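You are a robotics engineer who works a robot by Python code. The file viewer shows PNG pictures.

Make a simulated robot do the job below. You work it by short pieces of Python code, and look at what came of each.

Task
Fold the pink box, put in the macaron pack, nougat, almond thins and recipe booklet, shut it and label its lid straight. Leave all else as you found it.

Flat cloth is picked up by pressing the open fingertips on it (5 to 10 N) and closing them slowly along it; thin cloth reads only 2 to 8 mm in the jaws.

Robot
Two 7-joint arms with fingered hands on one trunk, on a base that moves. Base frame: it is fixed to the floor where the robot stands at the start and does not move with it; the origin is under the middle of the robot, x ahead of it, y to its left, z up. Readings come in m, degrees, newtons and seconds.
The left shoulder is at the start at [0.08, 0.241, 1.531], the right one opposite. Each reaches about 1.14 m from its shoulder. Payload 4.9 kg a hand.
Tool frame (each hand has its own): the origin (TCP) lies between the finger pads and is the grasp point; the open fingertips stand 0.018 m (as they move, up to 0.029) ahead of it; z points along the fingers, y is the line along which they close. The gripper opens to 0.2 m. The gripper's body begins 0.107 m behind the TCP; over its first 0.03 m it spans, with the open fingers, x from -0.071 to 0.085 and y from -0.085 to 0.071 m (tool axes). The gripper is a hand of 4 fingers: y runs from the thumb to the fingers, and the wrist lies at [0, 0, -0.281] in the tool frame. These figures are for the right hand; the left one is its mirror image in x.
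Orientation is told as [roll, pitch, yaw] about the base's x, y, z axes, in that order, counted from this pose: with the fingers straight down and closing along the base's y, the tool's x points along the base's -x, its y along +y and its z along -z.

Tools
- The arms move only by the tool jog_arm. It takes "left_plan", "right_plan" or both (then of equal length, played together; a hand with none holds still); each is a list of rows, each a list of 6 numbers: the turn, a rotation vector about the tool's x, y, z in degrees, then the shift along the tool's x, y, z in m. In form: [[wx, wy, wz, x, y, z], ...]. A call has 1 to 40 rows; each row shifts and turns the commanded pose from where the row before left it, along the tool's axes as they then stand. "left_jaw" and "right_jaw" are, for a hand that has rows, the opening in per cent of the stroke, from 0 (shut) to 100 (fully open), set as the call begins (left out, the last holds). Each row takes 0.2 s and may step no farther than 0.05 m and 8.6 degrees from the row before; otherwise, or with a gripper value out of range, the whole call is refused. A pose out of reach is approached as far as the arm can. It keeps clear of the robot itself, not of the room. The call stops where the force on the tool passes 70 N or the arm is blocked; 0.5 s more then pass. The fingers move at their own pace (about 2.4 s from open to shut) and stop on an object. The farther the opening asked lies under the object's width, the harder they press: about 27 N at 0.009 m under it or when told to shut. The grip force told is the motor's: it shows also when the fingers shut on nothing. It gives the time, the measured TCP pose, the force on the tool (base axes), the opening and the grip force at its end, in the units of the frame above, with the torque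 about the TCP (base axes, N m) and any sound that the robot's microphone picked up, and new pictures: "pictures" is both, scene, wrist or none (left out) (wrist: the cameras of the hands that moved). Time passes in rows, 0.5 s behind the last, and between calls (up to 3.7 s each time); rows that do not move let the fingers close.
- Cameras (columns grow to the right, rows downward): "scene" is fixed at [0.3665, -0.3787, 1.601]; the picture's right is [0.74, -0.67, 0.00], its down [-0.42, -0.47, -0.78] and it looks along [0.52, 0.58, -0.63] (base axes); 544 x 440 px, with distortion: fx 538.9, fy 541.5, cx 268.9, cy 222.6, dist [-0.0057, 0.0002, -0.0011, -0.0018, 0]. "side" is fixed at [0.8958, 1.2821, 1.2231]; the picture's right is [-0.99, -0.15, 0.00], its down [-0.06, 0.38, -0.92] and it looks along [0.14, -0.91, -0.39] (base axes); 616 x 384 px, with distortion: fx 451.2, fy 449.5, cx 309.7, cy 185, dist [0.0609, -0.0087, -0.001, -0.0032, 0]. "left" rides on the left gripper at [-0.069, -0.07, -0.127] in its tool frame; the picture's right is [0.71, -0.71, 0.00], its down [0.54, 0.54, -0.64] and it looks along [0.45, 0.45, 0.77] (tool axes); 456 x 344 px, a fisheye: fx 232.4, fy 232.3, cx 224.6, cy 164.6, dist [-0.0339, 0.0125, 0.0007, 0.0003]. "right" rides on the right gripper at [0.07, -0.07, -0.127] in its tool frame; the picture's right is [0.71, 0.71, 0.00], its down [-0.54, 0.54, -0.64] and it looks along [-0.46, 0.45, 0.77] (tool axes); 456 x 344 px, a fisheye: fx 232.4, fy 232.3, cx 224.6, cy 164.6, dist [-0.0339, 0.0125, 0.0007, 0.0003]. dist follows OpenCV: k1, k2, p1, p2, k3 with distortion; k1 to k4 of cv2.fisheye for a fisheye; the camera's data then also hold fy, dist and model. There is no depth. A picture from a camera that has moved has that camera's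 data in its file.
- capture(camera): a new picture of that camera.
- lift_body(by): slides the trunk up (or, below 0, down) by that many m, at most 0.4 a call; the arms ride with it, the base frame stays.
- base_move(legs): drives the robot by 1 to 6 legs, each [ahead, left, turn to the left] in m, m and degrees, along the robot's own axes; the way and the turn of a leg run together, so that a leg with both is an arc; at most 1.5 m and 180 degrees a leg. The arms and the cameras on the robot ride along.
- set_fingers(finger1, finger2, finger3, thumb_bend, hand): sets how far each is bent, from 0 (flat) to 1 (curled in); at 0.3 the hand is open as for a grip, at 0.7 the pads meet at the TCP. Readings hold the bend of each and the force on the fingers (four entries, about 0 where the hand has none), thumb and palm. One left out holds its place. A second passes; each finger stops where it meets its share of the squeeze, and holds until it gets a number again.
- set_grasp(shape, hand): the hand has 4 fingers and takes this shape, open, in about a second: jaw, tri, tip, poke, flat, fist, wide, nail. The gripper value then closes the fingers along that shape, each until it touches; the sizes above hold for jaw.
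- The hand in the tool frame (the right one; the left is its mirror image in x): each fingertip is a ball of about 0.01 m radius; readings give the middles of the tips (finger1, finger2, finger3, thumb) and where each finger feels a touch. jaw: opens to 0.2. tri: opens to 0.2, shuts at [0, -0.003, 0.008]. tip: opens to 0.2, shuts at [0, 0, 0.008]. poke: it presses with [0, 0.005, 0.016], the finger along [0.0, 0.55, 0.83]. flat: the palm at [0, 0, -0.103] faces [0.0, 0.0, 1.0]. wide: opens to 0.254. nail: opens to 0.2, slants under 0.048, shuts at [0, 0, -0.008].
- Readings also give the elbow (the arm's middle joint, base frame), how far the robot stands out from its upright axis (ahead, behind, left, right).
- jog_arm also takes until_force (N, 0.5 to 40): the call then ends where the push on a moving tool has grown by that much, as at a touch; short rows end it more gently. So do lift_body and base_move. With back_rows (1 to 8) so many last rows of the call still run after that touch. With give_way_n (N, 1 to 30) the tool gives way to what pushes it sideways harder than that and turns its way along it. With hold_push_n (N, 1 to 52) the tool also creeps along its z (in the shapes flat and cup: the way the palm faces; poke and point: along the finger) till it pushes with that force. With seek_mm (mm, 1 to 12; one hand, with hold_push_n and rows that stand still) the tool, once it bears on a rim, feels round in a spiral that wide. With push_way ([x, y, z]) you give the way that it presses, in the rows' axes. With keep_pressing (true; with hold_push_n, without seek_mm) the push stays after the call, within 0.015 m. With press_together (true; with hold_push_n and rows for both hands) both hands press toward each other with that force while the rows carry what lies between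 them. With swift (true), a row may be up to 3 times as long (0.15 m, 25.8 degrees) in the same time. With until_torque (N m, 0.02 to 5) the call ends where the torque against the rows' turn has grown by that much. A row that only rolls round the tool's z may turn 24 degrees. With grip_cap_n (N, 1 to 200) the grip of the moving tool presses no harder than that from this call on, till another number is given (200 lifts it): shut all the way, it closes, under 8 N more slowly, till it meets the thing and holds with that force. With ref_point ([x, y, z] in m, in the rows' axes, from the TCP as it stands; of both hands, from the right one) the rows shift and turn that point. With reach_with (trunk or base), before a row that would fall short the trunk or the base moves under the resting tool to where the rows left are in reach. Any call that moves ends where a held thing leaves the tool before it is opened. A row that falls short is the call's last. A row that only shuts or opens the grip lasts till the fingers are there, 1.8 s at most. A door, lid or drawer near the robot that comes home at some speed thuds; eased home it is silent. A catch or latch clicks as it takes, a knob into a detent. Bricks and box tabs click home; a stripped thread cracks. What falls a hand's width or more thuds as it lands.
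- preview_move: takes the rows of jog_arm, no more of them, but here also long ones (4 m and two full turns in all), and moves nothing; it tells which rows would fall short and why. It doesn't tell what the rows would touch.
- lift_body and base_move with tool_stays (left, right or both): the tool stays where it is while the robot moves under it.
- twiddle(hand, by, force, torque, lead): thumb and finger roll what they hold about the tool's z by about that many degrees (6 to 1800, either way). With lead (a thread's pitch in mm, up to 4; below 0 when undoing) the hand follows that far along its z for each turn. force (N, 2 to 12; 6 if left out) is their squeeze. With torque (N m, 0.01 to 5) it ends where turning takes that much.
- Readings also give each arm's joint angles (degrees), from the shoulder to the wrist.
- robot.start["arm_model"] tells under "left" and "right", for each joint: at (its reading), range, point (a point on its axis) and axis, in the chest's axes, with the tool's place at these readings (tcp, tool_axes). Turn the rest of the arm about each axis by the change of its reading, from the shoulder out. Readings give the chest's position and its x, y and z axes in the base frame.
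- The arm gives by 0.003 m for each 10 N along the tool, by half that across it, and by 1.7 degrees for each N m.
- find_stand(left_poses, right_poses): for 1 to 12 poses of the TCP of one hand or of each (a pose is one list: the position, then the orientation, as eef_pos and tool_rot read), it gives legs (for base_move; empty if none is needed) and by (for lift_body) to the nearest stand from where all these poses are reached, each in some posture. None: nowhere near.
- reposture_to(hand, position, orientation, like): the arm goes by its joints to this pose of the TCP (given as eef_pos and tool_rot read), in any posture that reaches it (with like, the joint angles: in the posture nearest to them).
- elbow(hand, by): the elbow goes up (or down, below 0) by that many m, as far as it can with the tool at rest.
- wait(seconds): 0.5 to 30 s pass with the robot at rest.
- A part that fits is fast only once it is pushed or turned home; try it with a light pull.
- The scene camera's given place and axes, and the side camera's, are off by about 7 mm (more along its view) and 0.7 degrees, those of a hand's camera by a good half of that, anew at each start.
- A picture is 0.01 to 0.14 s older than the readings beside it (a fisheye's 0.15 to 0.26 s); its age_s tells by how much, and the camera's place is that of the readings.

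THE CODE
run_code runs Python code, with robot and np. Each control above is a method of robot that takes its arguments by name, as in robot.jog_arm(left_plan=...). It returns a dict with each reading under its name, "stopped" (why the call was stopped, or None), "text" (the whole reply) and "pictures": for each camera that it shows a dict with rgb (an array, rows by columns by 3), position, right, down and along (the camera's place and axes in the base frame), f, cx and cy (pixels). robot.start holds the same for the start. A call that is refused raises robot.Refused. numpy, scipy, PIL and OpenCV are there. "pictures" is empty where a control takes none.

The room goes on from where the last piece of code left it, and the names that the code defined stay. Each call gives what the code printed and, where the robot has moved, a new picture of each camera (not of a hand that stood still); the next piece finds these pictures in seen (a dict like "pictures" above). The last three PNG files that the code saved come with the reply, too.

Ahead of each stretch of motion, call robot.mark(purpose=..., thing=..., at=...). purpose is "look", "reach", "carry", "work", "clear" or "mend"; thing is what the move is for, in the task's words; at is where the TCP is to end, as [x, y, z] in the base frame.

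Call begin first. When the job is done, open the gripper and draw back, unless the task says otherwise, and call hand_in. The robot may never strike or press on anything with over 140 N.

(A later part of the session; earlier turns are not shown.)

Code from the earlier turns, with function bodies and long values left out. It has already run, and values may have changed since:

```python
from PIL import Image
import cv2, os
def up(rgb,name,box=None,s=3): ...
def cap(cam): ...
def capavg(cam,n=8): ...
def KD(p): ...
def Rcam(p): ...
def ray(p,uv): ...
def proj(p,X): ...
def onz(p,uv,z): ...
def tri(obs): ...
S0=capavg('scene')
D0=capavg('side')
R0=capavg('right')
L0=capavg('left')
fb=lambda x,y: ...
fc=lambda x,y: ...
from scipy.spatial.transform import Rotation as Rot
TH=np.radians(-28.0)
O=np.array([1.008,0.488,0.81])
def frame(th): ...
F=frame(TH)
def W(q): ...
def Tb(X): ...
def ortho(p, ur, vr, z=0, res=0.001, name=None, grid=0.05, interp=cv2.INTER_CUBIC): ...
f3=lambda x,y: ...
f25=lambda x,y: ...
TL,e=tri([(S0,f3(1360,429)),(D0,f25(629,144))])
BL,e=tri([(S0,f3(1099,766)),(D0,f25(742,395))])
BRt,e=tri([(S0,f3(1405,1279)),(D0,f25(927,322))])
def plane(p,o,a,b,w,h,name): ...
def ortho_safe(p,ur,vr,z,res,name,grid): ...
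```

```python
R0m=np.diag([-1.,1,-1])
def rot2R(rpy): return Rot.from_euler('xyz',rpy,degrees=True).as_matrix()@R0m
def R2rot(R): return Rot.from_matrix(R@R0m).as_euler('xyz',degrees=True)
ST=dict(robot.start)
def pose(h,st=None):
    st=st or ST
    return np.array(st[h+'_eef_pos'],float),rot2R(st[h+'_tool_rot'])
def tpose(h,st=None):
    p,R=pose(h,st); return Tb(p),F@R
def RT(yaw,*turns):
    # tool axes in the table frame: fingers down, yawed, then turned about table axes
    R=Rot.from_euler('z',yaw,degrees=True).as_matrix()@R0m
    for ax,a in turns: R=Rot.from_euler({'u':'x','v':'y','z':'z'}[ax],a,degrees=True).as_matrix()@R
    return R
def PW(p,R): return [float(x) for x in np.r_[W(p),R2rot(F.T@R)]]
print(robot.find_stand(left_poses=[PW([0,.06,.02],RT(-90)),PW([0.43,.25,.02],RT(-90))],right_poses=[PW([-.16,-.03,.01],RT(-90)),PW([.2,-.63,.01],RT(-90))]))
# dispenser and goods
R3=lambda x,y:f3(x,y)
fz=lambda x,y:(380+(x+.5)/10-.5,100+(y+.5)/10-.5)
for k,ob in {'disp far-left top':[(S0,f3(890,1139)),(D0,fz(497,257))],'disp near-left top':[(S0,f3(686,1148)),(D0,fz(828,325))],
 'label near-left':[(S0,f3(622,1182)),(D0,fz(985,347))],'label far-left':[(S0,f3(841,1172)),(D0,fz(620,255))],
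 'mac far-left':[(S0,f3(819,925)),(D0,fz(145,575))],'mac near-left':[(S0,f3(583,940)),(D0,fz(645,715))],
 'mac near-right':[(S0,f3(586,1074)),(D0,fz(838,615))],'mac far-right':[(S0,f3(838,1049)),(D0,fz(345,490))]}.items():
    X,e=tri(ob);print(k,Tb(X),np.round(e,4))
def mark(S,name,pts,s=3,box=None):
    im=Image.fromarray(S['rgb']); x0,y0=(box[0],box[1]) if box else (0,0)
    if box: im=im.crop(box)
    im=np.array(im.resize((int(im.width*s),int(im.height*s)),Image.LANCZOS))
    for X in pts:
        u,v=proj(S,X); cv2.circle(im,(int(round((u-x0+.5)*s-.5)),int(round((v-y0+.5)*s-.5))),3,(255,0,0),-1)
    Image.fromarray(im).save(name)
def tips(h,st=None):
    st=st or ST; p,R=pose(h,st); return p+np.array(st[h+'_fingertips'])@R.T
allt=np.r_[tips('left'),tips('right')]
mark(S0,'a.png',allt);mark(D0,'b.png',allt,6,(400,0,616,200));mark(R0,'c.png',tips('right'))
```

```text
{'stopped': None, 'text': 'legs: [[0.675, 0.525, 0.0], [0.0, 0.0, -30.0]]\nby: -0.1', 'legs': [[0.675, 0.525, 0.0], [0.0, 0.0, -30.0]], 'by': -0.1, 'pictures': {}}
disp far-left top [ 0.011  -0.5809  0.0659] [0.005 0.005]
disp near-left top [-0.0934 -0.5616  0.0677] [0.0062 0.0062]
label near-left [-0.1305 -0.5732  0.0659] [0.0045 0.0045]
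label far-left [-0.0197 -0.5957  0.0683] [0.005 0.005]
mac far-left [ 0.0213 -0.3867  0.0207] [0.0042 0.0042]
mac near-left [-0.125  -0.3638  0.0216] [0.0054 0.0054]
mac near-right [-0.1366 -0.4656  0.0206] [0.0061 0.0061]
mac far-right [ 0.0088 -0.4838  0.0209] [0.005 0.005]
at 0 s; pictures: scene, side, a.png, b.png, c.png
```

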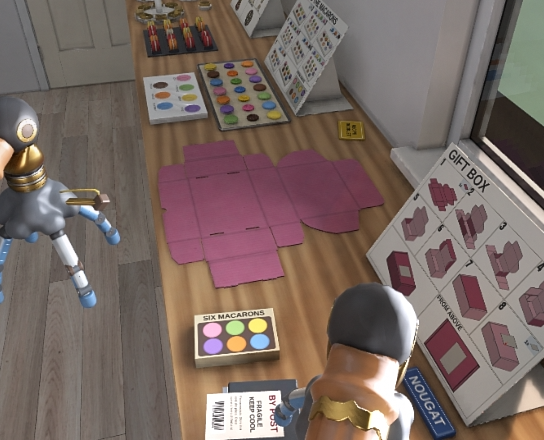

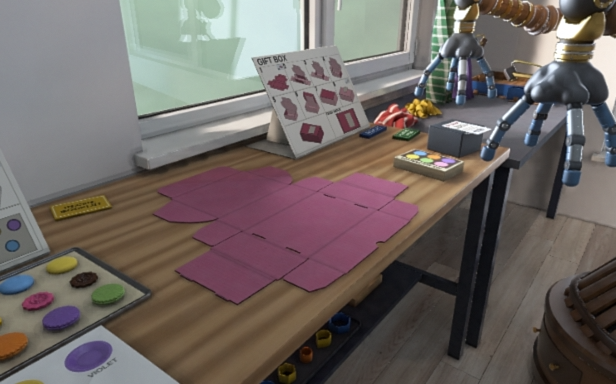

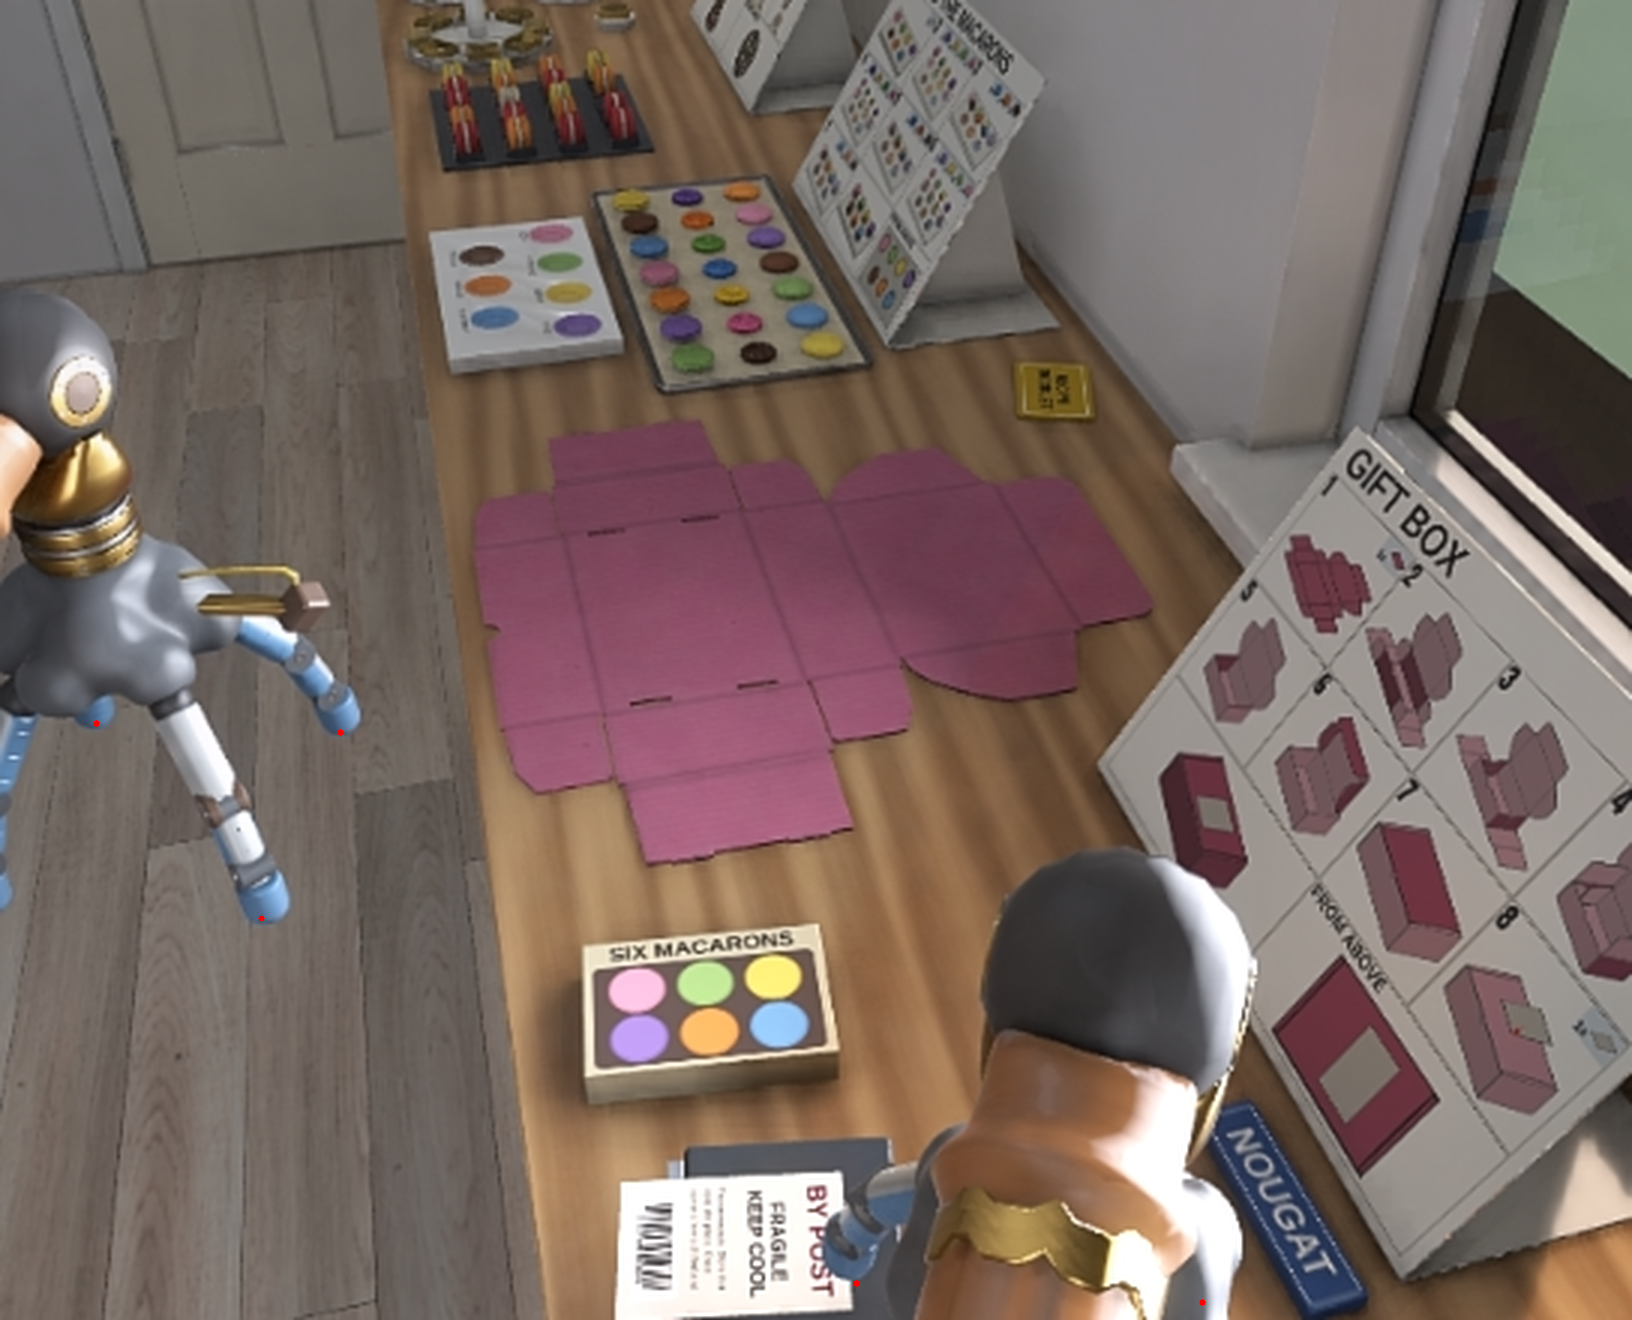

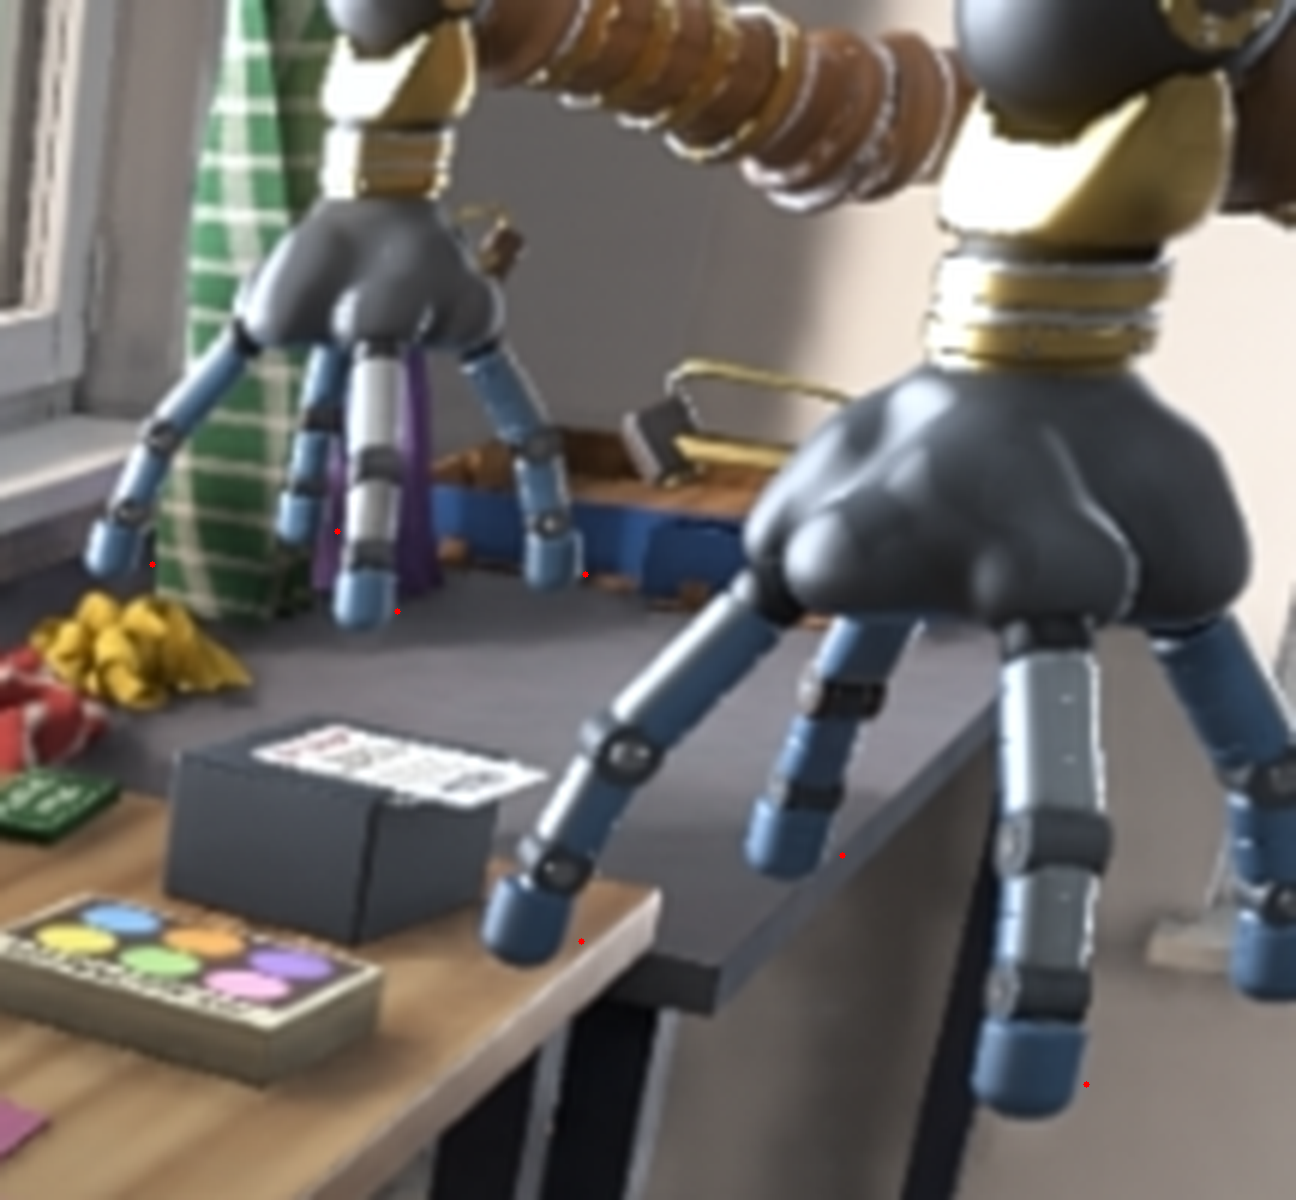

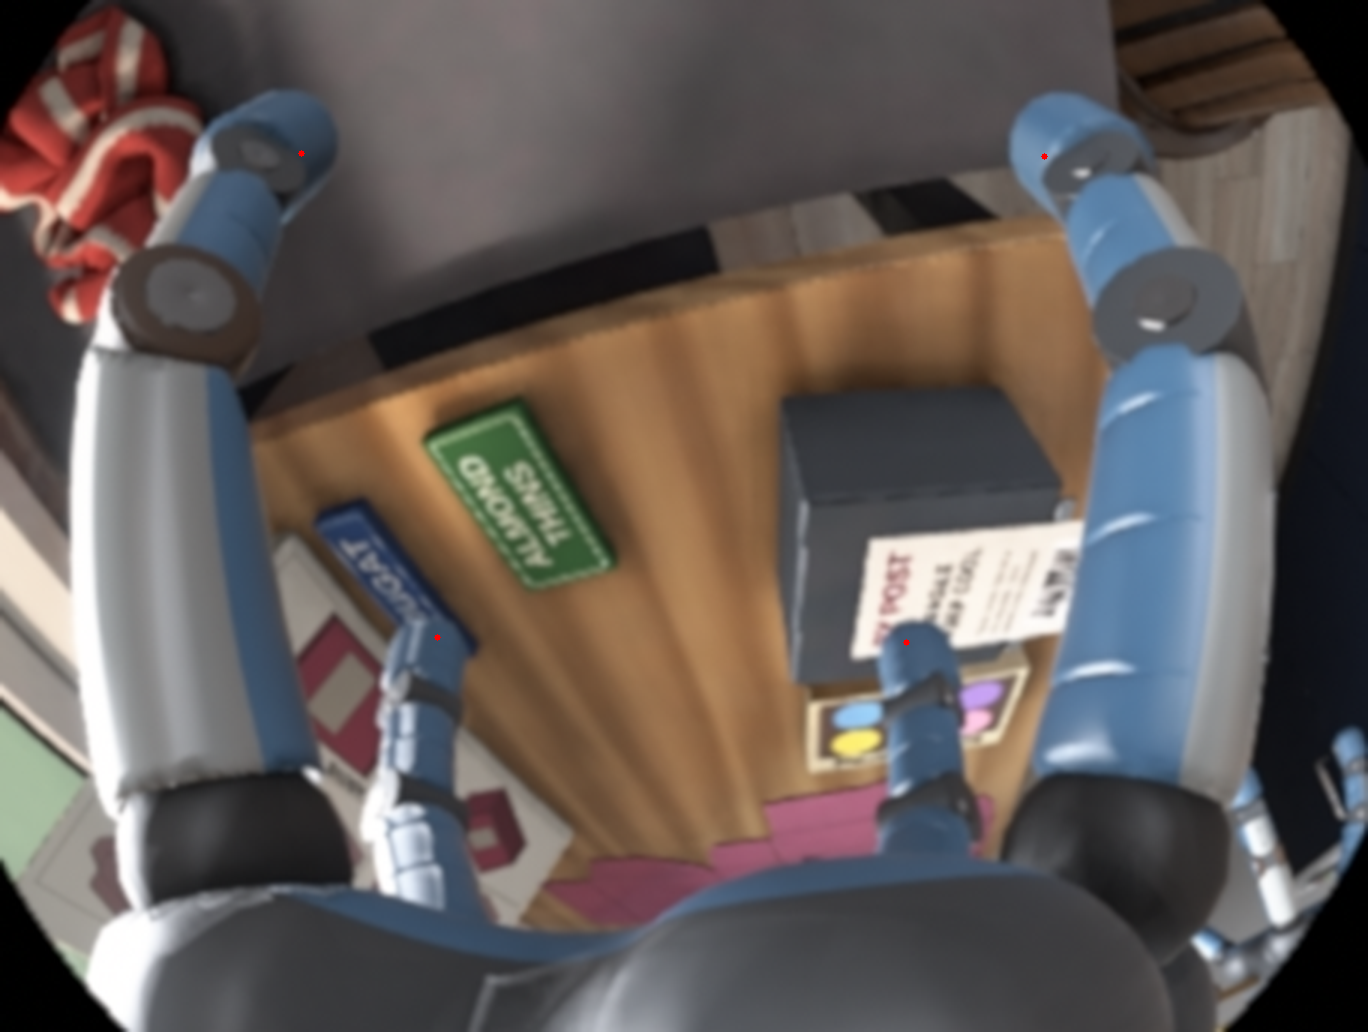

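```python
def upd(r):
    global ST
    ST=dict(ST); ST.update({k:v for k,v in r.items() if k!='pictures'}); return r
def show(hs=('left','right')):
    print('t',ST['t'],'stopped:',ST['stopped'],'| sound:',[ (k,v) for k,v in LAST.items() if 'sound' in k or 'heard' in k])
    for h in hs:
        p,R=tpose(h); print(h,'p',p,'z',R[:,2].round(3),'y',R[:,1].round(3),'F',(F@np.array(ST[h+'_force'])).round(1),'w',ST[h+'_grip_width'],'ff',ST[h+'_finger forces'],'q',ST[h+'_joint angles'])
tgt=W([-.53,0,0])[:2]-np.array(ST['robot x, y, heading'][:2]); th=np.radians(-28.2)
c,s=np.cos(-th/2-np.radians(.2)),np.sin(-th/2-np.radians(.2)); d=np.array([[c,-s],[s,c]])@tgt*(th/2)/np.sin(th/2)
print(d)
robot.mark(purpose='reach',thing='pink box',at=[float(x) for x in W([.114,-.21,.13])])
LAST=upd(robot.base_move(legs=[[float(d[0]),float(d[1]),-28.2]]))
print(LAST['text']); show()
print(Tb(np.r_[ST['robot x, y, heading'][:2],0]))
```

```text
[0.3518 0.8529]
t: 5.3
left_eef_pos: [1.2233, 0.8014, 0.9384]
left_tool_rot: [0.0, 0.1, -28.6]
left_force: [0.3, 0.4, 0.5]
left_torque: [0.04, 0.02, 0.0]
left_grip_width: 0.1995
left_finger_force: 0.3
left_shape: jaw
left_bend: [0.3, 0.3, 0.3, 0.3]
left_finger forces: [0.0, 0.0, 0.0, 0.0, 0.1, 0.0]
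left_fingertips: [[-0.1104, -0.0002, 0.0077], [0.0, 0.1104, 0.0079], [0.1101, -0.0003, 0.0076], [0.0005, -0.1107, 0.0081]]
left_joint angles: [15.0, 7.4, 3.0, 106.5, -0.4, -113.8, 71.9]
left_elbow: [0.829, 0.8766, 1.092]
right_eef_pos: [1.0143, 0.2297, 0.941]
right_tool_rot: [0.1, 0.1, -28.7]
right_force: [-0.2, 0.7, 0.2]
right_torque: [0.0, 0.02, 0.01]
right_grip_width: 0.1999
right_finger_force: 0.0
right_shape: jaw
right_bend: [0.3, 0.3, 0.3, 0.3]
right_finger forces: [0.0, 0.0, 0.0, 0.0, 0.0, 0.0]
right_fingertips: [[0.1091, 0.0005, 0.008], [-0.0009, 0.1089, 0.007], [-0.1091, -0.0006, 0.0078], [0.0002, -0.1097, 0.0079]]
right_joint angles: [46.2, 29.7, -68.6, 95.7, 28.5, -105.4, -62.2]
right_elbow: [0.6021, 0.2583, 1.1485]
trunk travel left (down, up): [-0.549, 0.291]
robot x, y, heading: [0.55, 0.7266, -28.8]
stands out: [0.764, 0.3, 0.512, 0.469]
chest position: [0.5556, 0.7221, 1.5315]
chest axes: [[0.8772, -0.48, -0.0039], [0.48, 0.8772, -0.0003], [0.0036, -0.0016, 1.0]]
t 5.3 stopped: None | sound: []
left p [0.043  0.3778 0.1284] z [-0.002  0.    -1.   ] y [0.01 1.   0.  ] F [0.1 0.5 0.5] w 0.1995 ff [0.0, 0.0, 0.0, 0.0, 0.1, 0.0] q [15.0, 7.4, 3.0, 106.5, -0.4, -113.8, 71.9]
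right p [ 0.1268 -0.2251  0.131 ] z [-0.002  0.002 -1.   ] y [0.012 1.    0.002] F [-0.5  0.5  0.2] w 0.1999 ff [0.0, 0.0, 0.0, 0.0, 0.0, 0.0] q [46.2, 29.7, -68.6, 95.7, 28.5, -105.4, -62.2]
[-0.5164 -0.0043 -0.81  ]
at 5 s; pictures: scene, right, left, side
```

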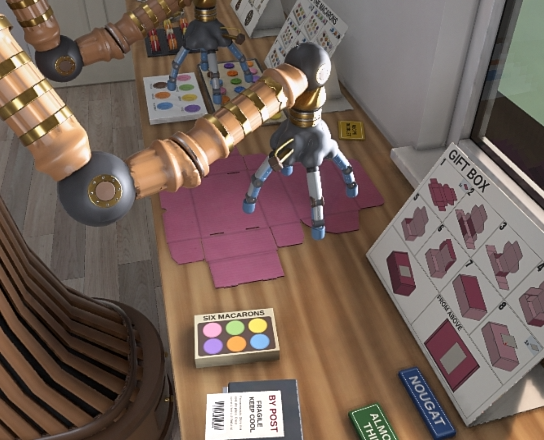

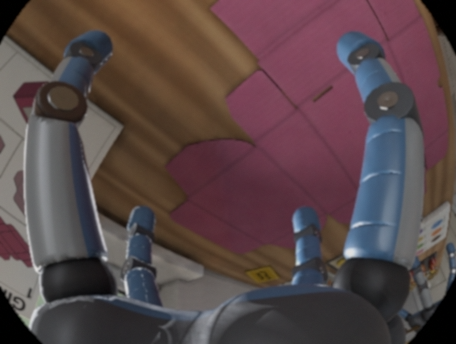

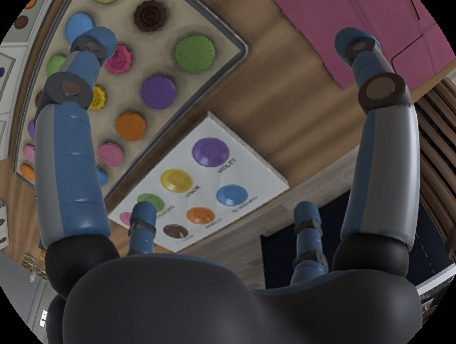

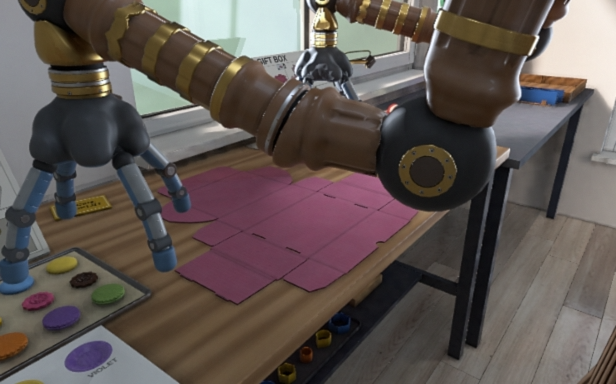

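```python
S1=capavg('scene');D1=capavg('side');R1=capavg('right');L1=capavg('left'); ST1=dict(ST); ST0=dict(robot.start)
allt=np.r_[tips('left'),tips('right')]
mark(S1,'a.png',allt,6,(150,0,400,250));mark(D1,'b.png',allt,6,(0,60,250,320));mark(R1,'c.png',tips('right'),3)
```

```text
at 5 s; pictures: a.png, b.png, c.png
```

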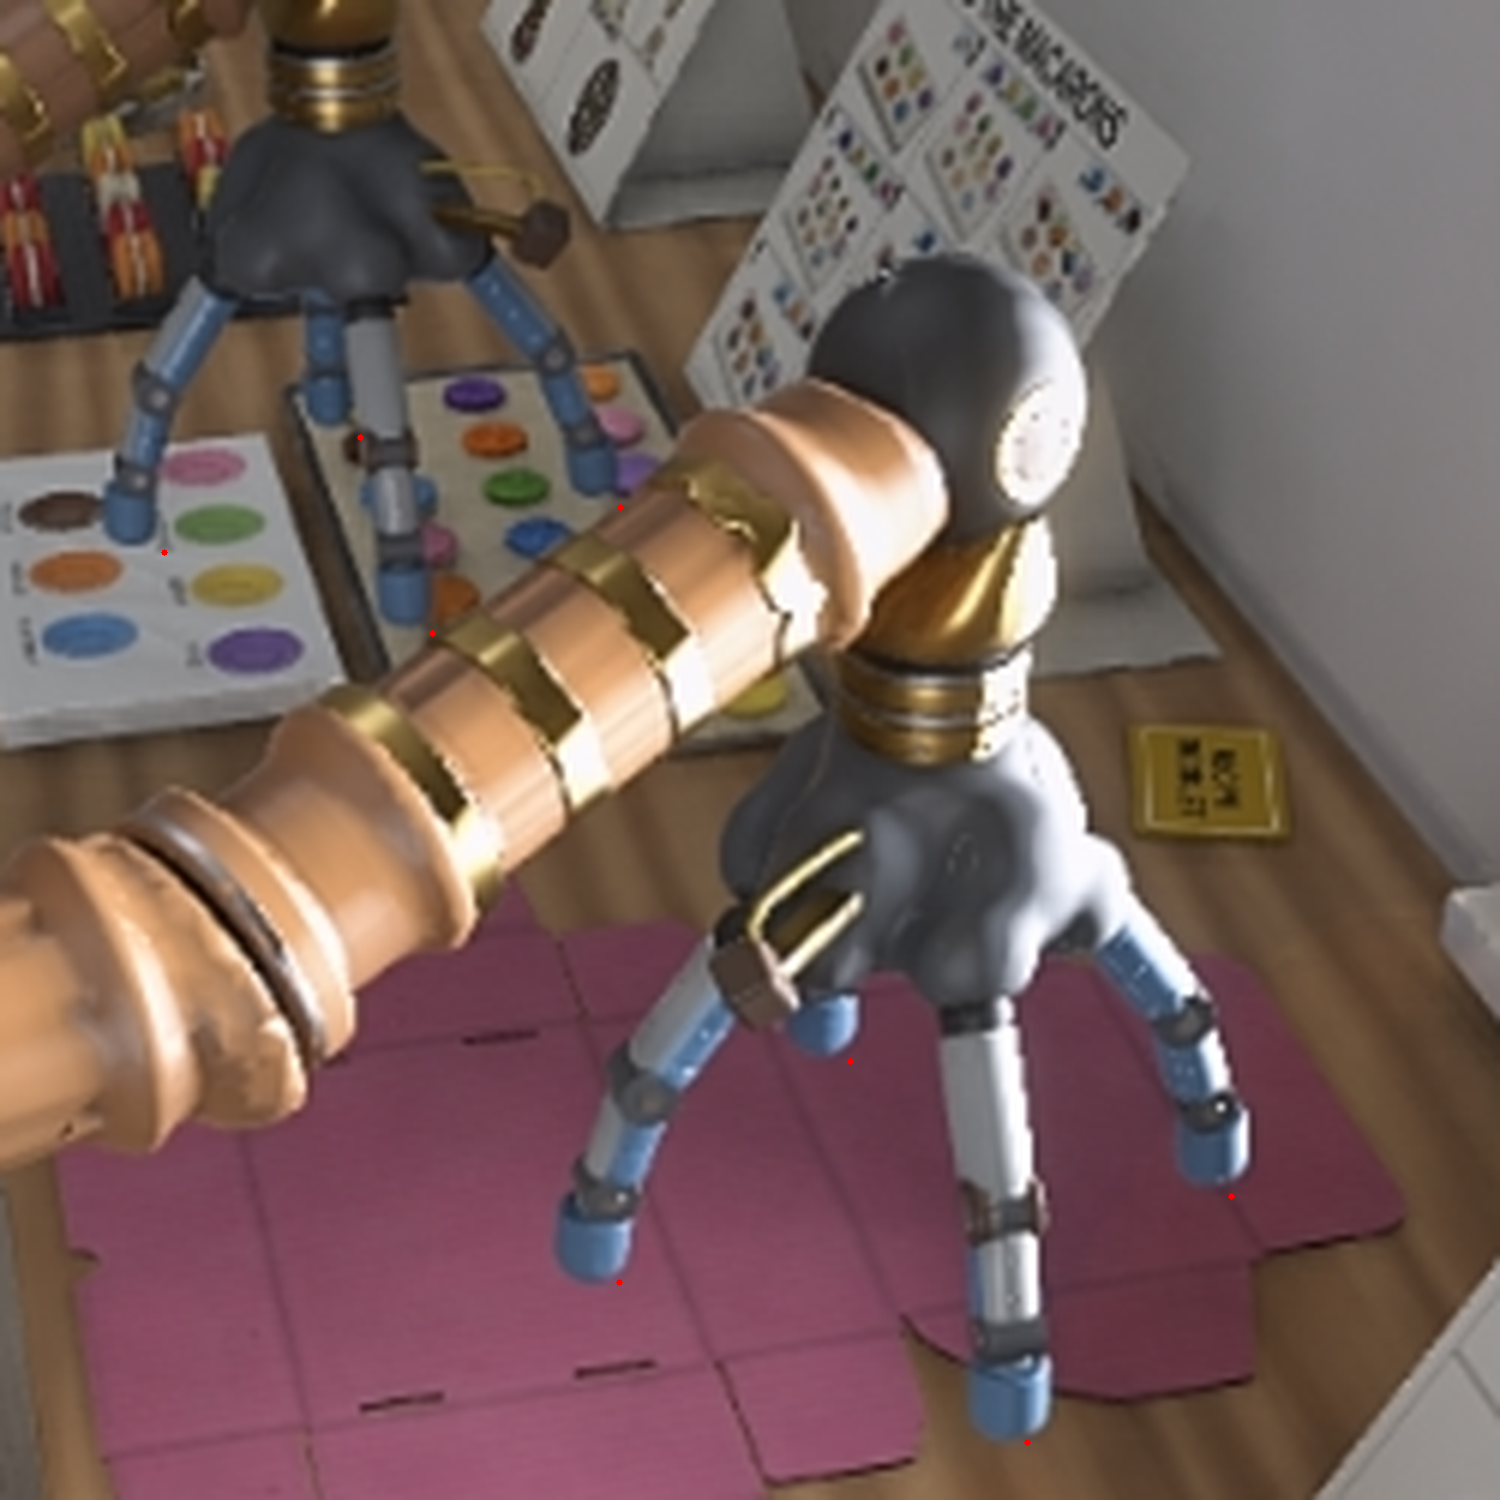

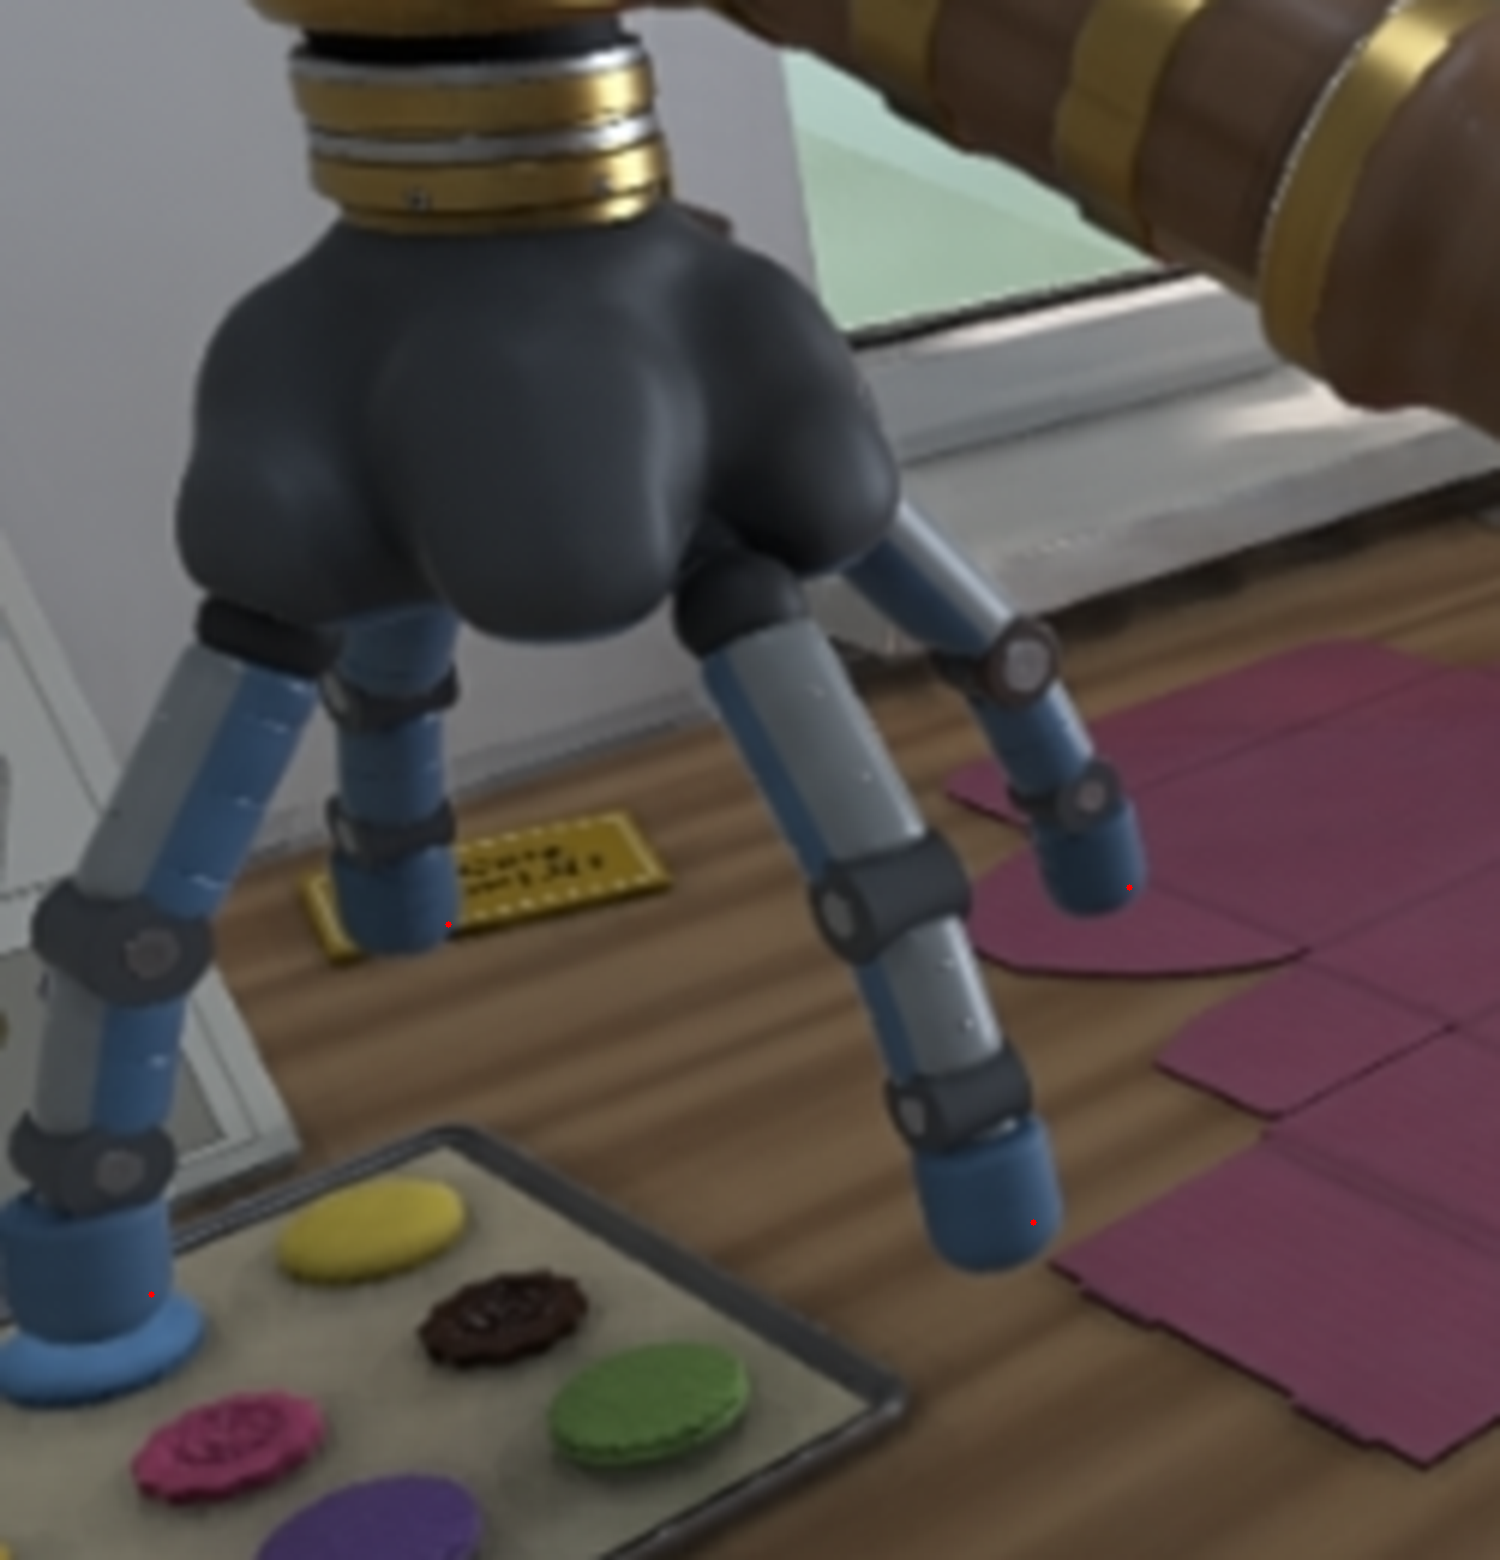

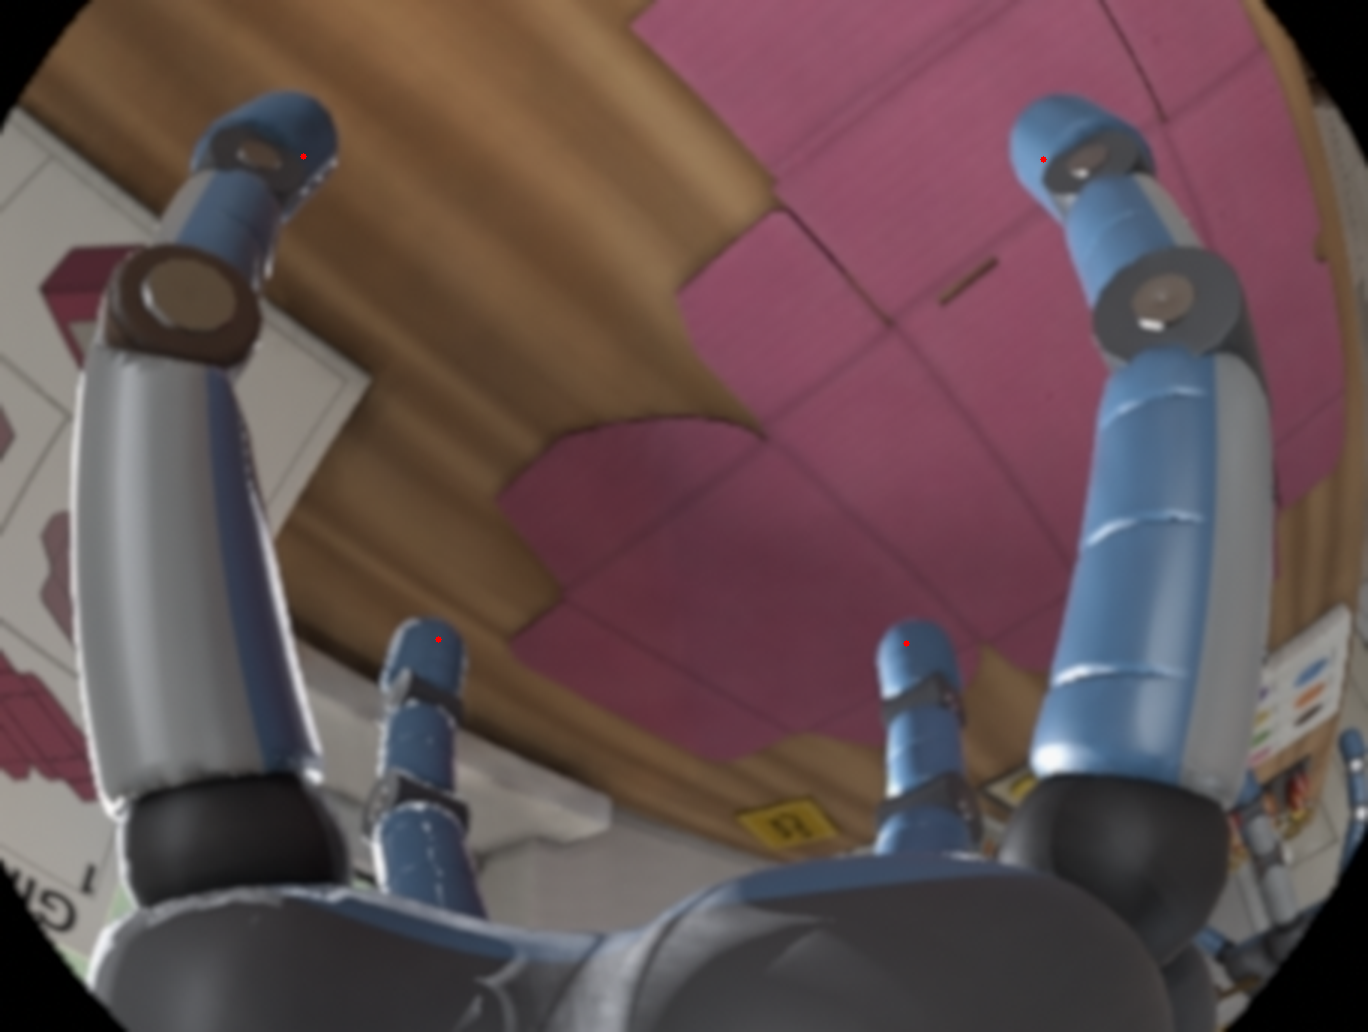

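```python
ortho(R1,(-.2,.45),(-.35,.3),res=.0005,name='a.png');ortho(L1,(-.2,.3),(.0,.6),res=.0005,name='b.png');up(L1['rgb'],'c.png',None,3)
```

```text
at 5 s; pictures: a.png, b.png, c.png
```

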